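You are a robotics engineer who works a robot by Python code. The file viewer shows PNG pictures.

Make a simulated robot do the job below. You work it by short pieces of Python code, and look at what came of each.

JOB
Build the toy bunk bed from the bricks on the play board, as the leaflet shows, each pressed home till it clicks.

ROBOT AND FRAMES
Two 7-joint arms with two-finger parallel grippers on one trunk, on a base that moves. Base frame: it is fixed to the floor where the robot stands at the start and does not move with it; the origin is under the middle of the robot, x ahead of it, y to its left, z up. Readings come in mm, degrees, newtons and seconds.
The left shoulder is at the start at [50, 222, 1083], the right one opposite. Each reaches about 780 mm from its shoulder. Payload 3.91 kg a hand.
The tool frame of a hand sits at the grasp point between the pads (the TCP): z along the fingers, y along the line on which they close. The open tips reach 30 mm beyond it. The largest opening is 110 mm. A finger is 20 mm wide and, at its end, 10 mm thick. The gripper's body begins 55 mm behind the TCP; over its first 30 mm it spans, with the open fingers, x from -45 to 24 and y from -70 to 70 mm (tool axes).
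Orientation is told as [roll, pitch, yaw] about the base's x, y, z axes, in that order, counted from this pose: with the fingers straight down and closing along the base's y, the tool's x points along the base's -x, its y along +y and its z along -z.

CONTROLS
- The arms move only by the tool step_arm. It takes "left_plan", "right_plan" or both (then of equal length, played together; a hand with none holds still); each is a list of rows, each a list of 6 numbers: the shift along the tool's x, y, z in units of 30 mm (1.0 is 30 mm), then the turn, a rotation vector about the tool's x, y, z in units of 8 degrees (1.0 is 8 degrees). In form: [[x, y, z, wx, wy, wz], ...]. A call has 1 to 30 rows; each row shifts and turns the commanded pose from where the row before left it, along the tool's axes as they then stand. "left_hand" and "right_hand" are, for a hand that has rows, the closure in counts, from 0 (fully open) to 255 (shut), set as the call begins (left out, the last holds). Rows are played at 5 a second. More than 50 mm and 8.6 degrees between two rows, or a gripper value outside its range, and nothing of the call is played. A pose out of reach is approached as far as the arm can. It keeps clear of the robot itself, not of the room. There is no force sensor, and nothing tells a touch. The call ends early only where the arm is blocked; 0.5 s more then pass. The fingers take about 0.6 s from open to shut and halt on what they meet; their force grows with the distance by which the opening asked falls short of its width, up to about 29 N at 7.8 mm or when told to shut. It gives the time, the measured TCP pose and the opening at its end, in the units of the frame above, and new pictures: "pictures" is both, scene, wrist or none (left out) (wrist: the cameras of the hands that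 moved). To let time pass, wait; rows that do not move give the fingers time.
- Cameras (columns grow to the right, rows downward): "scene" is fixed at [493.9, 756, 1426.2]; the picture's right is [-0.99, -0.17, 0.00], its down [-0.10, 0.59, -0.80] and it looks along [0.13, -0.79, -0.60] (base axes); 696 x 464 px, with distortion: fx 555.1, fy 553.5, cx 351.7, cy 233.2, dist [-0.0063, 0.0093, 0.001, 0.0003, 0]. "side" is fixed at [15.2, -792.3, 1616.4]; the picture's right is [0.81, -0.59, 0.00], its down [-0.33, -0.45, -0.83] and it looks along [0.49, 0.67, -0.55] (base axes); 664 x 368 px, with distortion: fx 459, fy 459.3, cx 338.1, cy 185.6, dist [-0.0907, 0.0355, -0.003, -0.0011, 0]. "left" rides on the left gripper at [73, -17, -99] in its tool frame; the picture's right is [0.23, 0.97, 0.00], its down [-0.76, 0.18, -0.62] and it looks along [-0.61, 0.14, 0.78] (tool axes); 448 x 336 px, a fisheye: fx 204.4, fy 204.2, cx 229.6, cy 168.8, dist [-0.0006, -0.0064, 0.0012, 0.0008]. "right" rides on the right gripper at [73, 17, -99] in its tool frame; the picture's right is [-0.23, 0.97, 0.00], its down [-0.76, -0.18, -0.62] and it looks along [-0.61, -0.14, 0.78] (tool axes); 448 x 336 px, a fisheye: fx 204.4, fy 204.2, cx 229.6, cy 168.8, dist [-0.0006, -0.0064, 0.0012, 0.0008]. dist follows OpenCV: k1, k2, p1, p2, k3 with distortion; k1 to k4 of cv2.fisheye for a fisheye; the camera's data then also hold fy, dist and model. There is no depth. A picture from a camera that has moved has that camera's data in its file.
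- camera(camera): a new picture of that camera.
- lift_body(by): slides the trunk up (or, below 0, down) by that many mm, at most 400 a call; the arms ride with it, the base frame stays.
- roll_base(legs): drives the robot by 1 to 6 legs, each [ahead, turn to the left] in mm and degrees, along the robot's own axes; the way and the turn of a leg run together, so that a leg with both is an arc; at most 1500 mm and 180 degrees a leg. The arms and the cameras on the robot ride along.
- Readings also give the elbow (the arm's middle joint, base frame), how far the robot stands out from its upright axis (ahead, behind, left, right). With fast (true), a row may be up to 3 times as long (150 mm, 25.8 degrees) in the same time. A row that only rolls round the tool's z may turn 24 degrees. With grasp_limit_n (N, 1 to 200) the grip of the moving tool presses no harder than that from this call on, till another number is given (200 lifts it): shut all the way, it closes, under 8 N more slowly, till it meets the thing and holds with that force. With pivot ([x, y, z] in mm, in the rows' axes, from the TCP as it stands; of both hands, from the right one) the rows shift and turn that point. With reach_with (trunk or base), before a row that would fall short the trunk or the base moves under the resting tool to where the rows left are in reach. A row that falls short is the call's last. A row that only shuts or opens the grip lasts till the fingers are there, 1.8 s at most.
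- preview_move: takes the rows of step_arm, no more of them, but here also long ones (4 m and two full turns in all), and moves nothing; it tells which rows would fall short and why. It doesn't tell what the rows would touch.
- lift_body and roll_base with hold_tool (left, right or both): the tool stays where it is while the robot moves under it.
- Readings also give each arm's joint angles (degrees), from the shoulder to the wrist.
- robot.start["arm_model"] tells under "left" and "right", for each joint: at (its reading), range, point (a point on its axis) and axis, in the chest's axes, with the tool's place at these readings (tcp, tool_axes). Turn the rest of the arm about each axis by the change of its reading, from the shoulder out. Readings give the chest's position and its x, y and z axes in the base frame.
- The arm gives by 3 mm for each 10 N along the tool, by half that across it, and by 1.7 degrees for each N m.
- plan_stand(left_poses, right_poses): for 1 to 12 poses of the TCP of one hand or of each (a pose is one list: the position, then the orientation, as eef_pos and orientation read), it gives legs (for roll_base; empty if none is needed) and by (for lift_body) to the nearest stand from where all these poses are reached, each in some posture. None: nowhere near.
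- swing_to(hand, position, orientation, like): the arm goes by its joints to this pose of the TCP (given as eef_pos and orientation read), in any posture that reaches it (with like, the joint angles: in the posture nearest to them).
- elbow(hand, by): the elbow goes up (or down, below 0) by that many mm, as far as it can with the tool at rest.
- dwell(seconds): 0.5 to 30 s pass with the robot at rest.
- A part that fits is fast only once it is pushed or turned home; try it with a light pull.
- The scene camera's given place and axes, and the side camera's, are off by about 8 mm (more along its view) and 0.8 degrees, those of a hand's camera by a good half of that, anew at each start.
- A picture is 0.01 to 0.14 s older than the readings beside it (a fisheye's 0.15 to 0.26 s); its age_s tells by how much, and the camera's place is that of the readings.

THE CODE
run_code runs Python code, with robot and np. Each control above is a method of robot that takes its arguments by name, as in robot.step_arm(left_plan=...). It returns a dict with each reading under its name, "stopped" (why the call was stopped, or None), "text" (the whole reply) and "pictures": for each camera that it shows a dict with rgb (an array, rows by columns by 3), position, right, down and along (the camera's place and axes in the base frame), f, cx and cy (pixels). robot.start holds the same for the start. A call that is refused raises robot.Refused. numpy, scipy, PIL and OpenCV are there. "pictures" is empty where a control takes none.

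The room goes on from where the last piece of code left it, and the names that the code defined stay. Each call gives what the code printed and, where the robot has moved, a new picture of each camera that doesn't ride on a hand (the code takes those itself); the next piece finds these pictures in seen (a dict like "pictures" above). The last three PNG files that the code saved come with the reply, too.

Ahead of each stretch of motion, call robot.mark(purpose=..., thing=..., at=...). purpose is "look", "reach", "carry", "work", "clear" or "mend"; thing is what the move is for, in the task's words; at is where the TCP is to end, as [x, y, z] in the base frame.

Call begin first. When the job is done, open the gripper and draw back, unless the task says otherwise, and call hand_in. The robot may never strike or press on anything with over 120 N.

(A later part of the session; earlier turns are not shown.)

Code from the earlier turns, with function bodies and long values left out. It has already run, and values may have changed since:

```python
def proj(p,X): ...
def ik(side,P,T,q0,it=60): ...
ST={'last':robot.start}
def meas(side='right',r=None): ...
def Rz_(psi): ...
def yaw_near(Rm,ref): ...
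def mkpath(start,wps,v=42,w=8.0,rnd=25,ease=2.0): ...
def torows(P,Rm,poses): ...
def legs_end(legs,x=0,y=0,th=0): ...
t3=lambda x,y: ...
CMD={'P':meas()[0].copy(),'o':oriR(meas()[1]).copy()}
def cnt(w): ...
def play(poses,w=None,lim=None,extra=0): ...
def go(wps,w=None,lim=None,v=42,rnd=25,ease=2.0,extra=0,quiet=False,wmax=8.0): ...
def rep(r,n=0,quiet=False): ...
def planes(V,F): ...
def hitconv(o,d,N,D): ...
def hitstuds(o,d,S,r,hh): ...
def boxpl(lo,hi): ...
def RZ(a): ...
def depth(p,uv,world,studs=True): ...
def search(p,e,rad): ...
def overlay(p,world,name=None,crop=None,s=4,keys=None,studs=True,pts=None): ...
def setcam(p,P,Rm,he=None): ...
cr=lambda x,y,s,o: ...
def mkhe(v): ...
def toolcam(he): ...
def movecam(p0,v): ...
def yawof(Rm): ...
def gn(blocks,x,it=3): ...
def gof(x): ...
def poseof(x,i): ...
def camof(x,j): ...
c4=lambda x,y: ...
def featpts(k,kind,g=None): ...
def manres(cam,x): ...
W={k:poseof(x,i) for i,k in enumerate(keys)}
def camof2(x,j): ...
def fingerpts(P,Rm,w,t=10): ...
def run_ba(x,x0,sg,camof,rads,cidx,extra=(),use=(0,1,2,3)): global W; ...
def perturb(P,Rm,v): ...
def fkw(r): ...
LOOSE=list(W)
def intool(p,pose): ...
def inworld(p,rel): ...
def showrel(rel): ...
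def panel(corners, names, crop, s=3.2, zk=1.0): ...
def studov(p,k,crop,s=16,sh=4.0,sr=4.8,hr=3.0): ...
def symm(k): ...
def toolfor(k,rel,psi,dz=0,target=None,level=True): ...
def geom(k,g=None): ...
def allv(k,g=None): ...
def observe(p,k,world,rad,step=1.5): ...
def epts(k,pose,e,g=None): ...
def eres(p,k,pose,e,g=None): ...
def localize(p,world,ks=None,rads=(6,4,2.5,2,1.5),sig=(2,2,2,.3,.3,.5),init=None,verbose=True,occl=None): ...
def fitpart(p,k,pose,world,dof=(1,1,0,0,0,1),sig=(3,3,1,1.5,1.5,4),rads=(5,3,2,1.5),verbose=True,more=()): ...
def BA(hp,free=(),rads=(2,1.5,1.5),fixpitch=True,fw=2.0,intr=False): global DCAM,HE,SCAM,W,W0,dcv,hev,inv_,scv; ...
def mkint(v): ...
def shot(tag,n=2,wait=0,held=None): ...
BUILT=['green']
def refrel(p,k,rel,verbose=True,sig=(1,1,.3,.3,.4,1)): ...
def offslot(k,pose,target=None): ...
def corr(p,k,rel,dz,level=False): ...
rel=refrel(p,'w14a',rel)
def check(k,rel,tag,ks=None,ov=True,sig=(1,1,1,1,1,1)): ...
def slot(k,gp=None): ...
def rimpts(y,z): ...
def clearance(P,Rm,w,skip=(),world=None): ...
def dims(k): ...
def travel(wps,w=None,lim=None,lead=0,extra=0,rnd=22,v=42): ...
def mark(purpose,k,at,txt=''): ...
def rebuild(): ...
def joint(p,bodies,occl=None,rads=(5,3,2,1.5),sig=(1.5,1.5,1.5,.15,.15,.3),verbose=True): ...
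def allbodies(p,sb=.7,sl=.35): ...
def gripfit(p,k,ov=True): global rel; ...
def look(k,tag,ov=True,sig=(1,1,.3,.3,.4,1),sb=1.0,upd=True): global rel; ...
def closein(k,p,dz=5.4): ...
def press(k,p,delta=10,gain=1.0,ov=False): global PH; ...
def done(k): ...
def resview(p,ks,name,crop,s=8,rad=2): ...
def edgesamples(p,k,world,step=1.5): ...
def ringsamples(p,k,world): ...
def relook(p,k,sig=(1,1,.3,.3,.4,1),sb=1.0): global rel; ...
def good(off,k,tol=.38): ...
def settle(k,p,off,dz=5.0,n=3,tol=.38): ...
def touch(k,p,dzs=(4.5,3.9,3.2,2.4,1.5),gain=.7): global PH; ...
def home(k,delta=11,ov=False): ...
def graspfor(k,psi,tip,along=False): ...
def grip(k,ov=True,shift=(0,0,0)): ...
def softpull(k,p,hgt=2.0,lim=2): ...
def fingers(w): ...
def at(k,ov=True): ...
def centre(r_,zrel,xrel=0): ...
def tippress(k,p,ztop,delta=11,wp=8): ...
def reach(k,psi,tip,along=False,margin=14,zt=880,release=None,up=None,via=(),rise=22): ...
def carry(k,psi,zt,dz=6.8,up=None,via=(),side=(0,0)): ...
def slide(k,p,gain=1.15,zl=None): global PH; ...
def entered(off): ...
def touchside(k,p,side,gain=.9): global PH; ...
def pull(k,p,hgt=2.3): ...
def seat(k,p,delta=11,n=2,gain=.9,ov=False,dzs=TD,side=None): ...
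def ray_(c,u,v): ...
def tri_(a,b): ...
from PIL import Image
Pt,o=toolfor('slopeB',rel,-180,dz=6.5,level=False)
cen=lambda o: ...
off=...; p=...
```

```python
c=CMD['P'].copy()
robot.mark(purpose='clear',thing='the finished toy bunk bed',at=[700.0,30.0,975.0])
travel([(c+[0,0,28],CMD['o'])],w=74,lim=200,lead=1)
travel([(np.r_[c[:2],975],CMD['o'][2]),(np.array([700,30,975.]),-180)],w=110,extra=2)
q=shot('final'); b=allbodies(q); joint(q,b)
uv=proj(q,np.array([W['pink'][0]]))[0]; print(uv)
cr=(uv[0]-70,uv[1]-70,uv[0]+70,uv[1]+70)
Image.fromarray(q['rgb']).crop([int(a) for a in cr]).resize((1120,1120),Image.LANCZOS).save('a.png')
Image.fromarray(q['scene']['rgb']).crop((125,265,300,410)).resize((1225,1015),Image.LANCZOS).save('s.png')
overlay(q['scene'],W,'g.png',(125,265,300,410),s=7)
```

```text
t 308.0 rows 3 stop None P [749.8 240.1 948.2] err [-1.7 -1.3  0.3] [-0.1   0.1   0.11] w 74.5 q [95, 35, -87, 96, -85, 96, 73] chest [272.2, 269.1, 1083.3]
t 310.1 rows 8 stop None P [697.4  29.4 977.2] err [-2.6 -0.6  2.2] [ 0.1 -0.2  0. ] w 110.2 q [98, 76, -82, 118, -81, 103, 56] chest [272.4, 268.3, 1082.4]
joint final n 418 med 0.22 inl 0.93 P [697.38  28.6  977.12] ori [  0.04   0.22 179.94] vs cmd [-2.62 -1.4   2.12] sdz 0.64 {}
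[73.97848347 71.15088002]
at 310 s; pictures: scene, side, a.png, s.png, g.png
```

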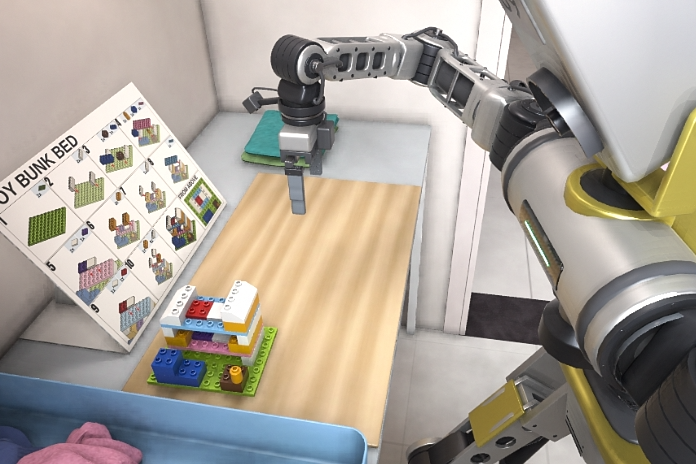

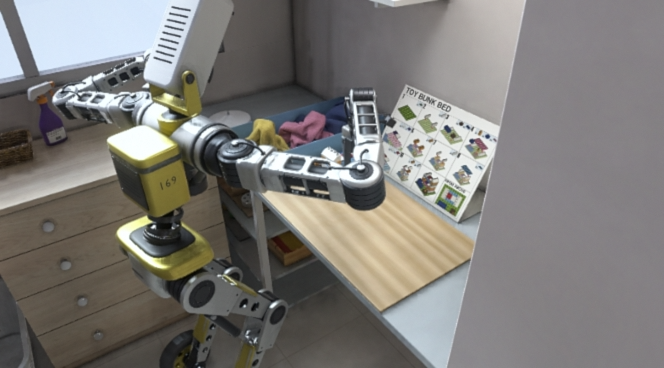

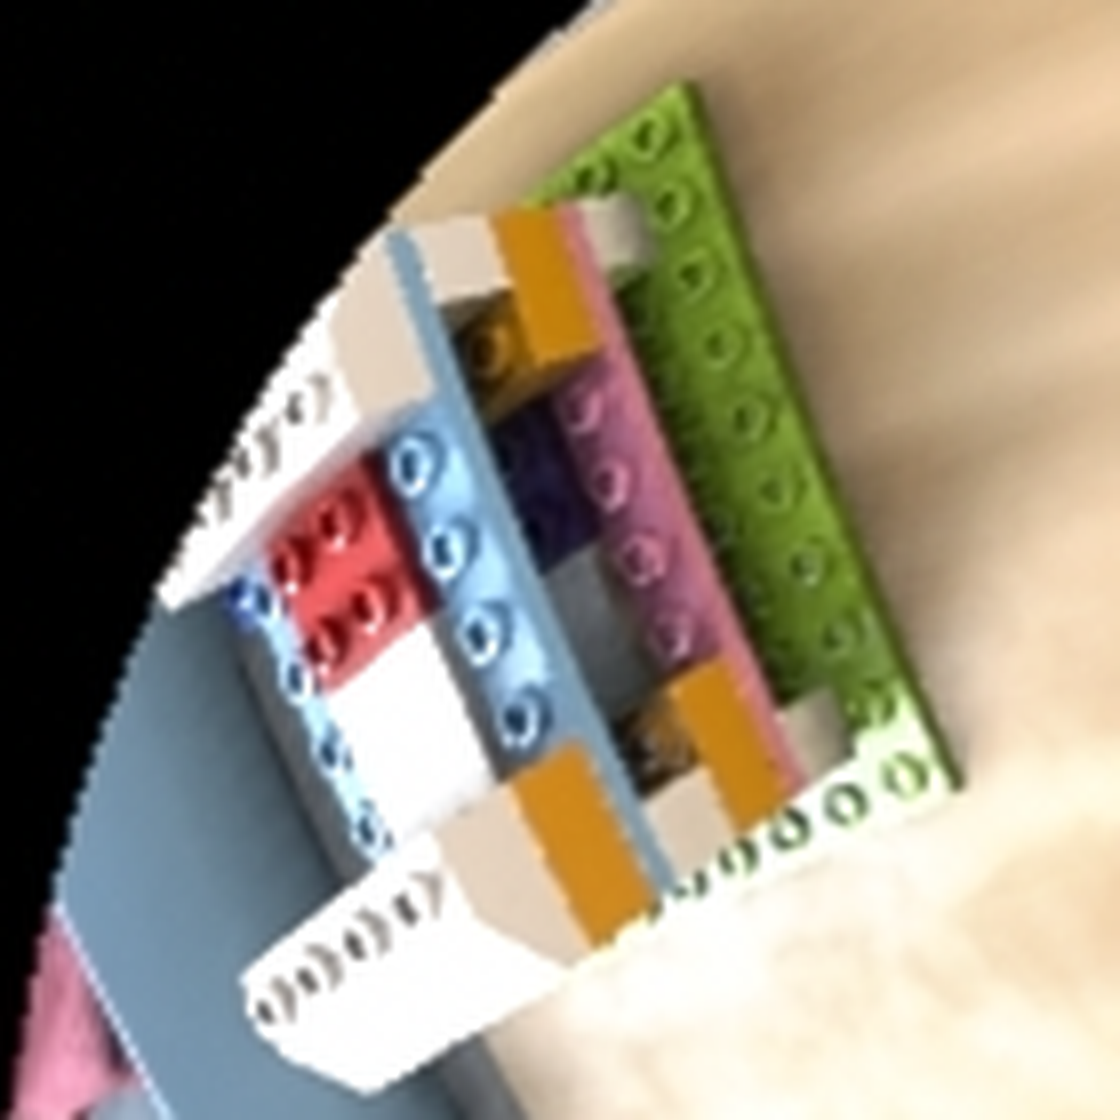

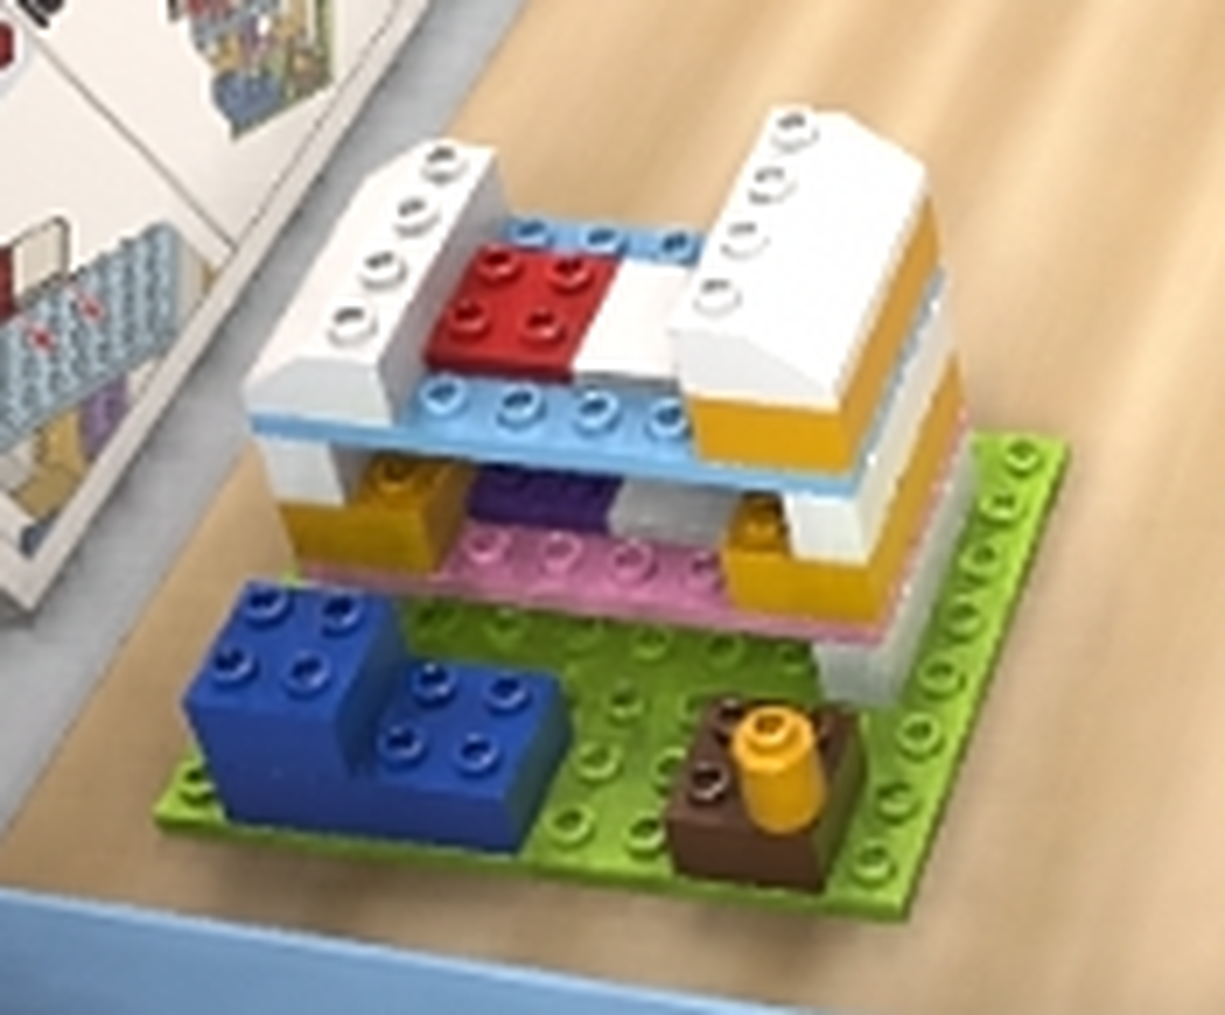

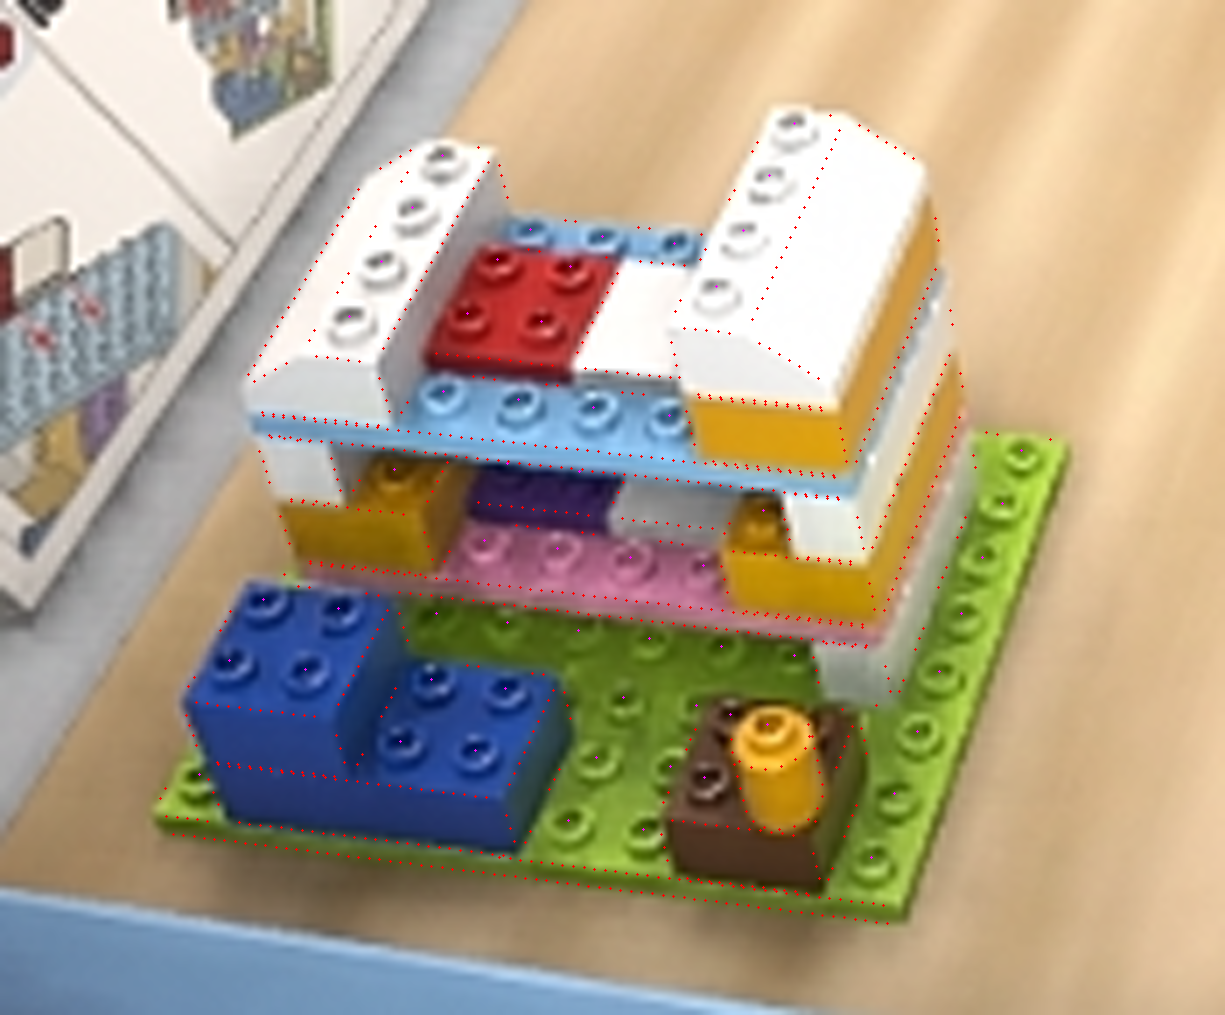

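```python
def avg(cam,n=8):
    return np.mean([robot.camera(camera=cam)['pictures'][cam]['rgb'].astype(float) for _ in range(n)],0).astype(np.uint8)
A=avg('scene'); B=avg('side')
Image.fromarray(A).crop((110,160,235,290)).resize((1125,1170),Image.LANCZOS).save('a.png')
Image.fromarray(B).crop((385,130,495,230)).resize((1210,1100),Image.LANCZOS).save('s.png')
```

```text
at 310 s; pictures: a.png, s.png
```

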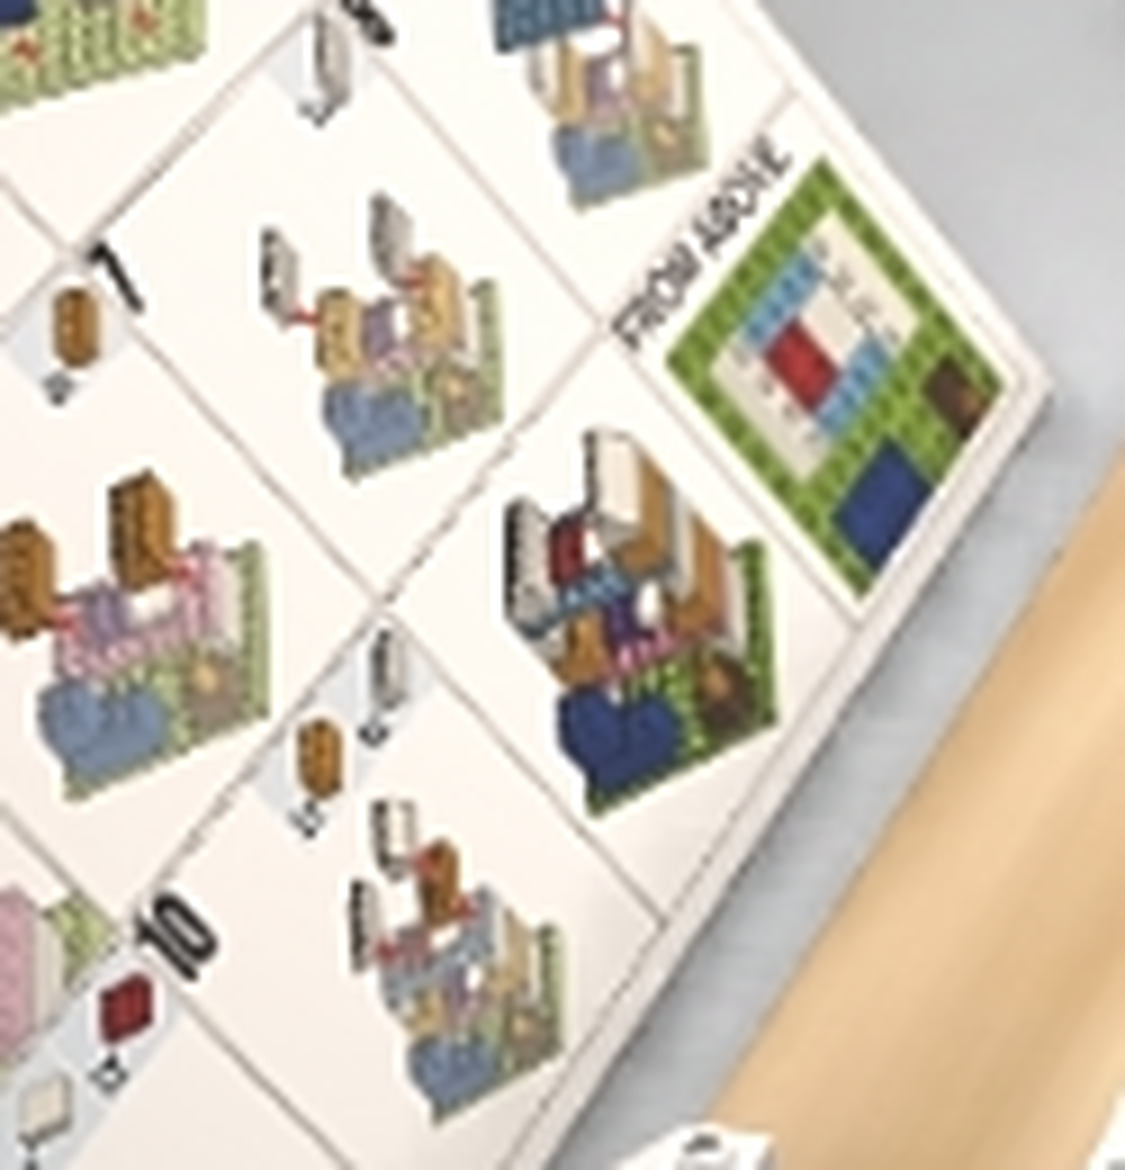

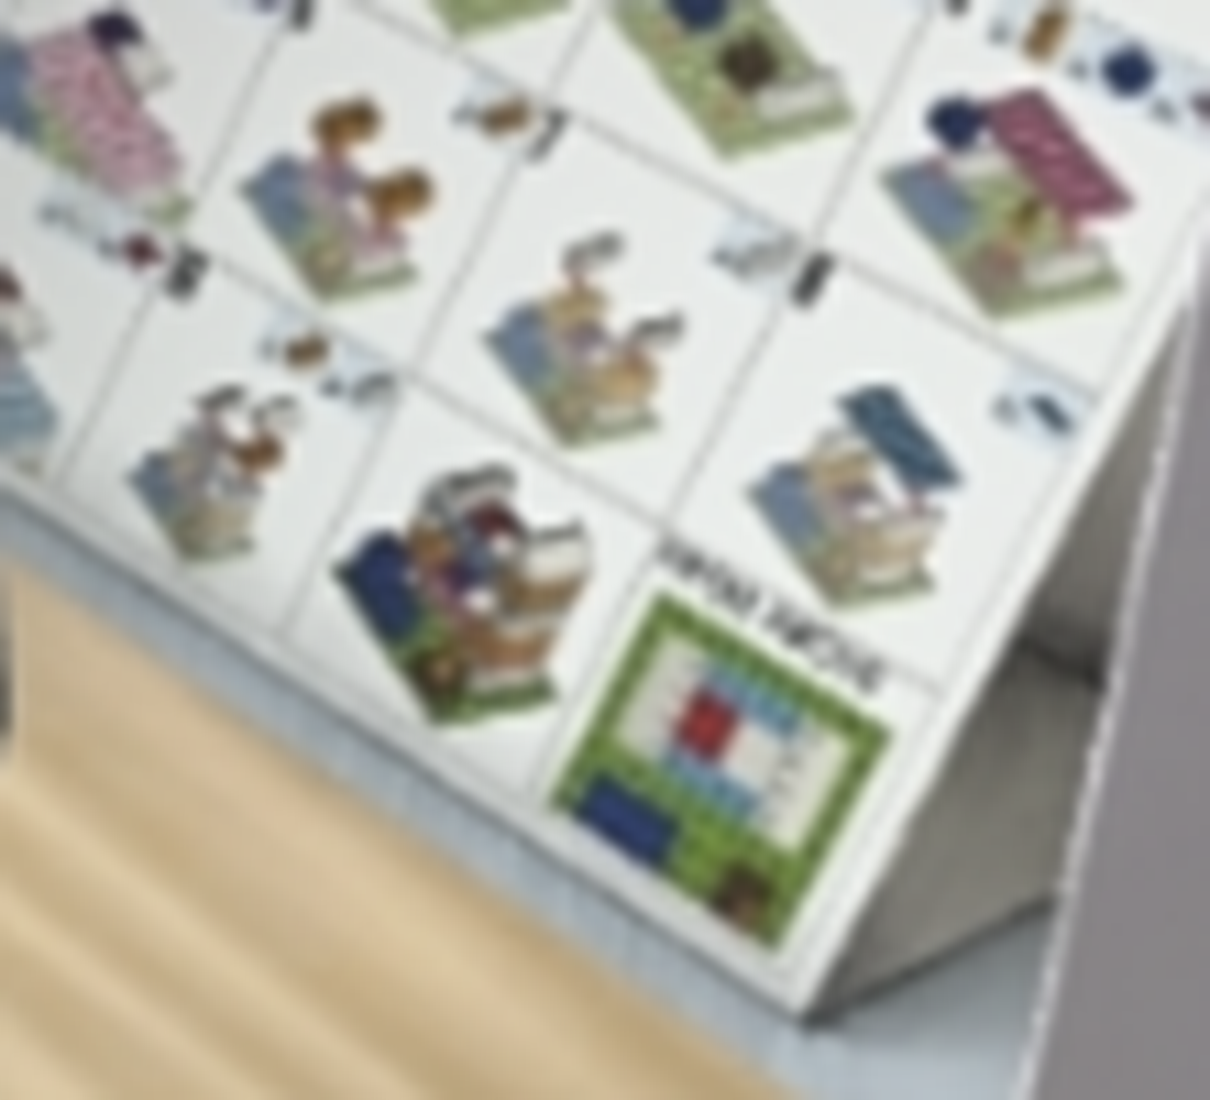

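Request:
hand_in()

```text
Handed in.
```

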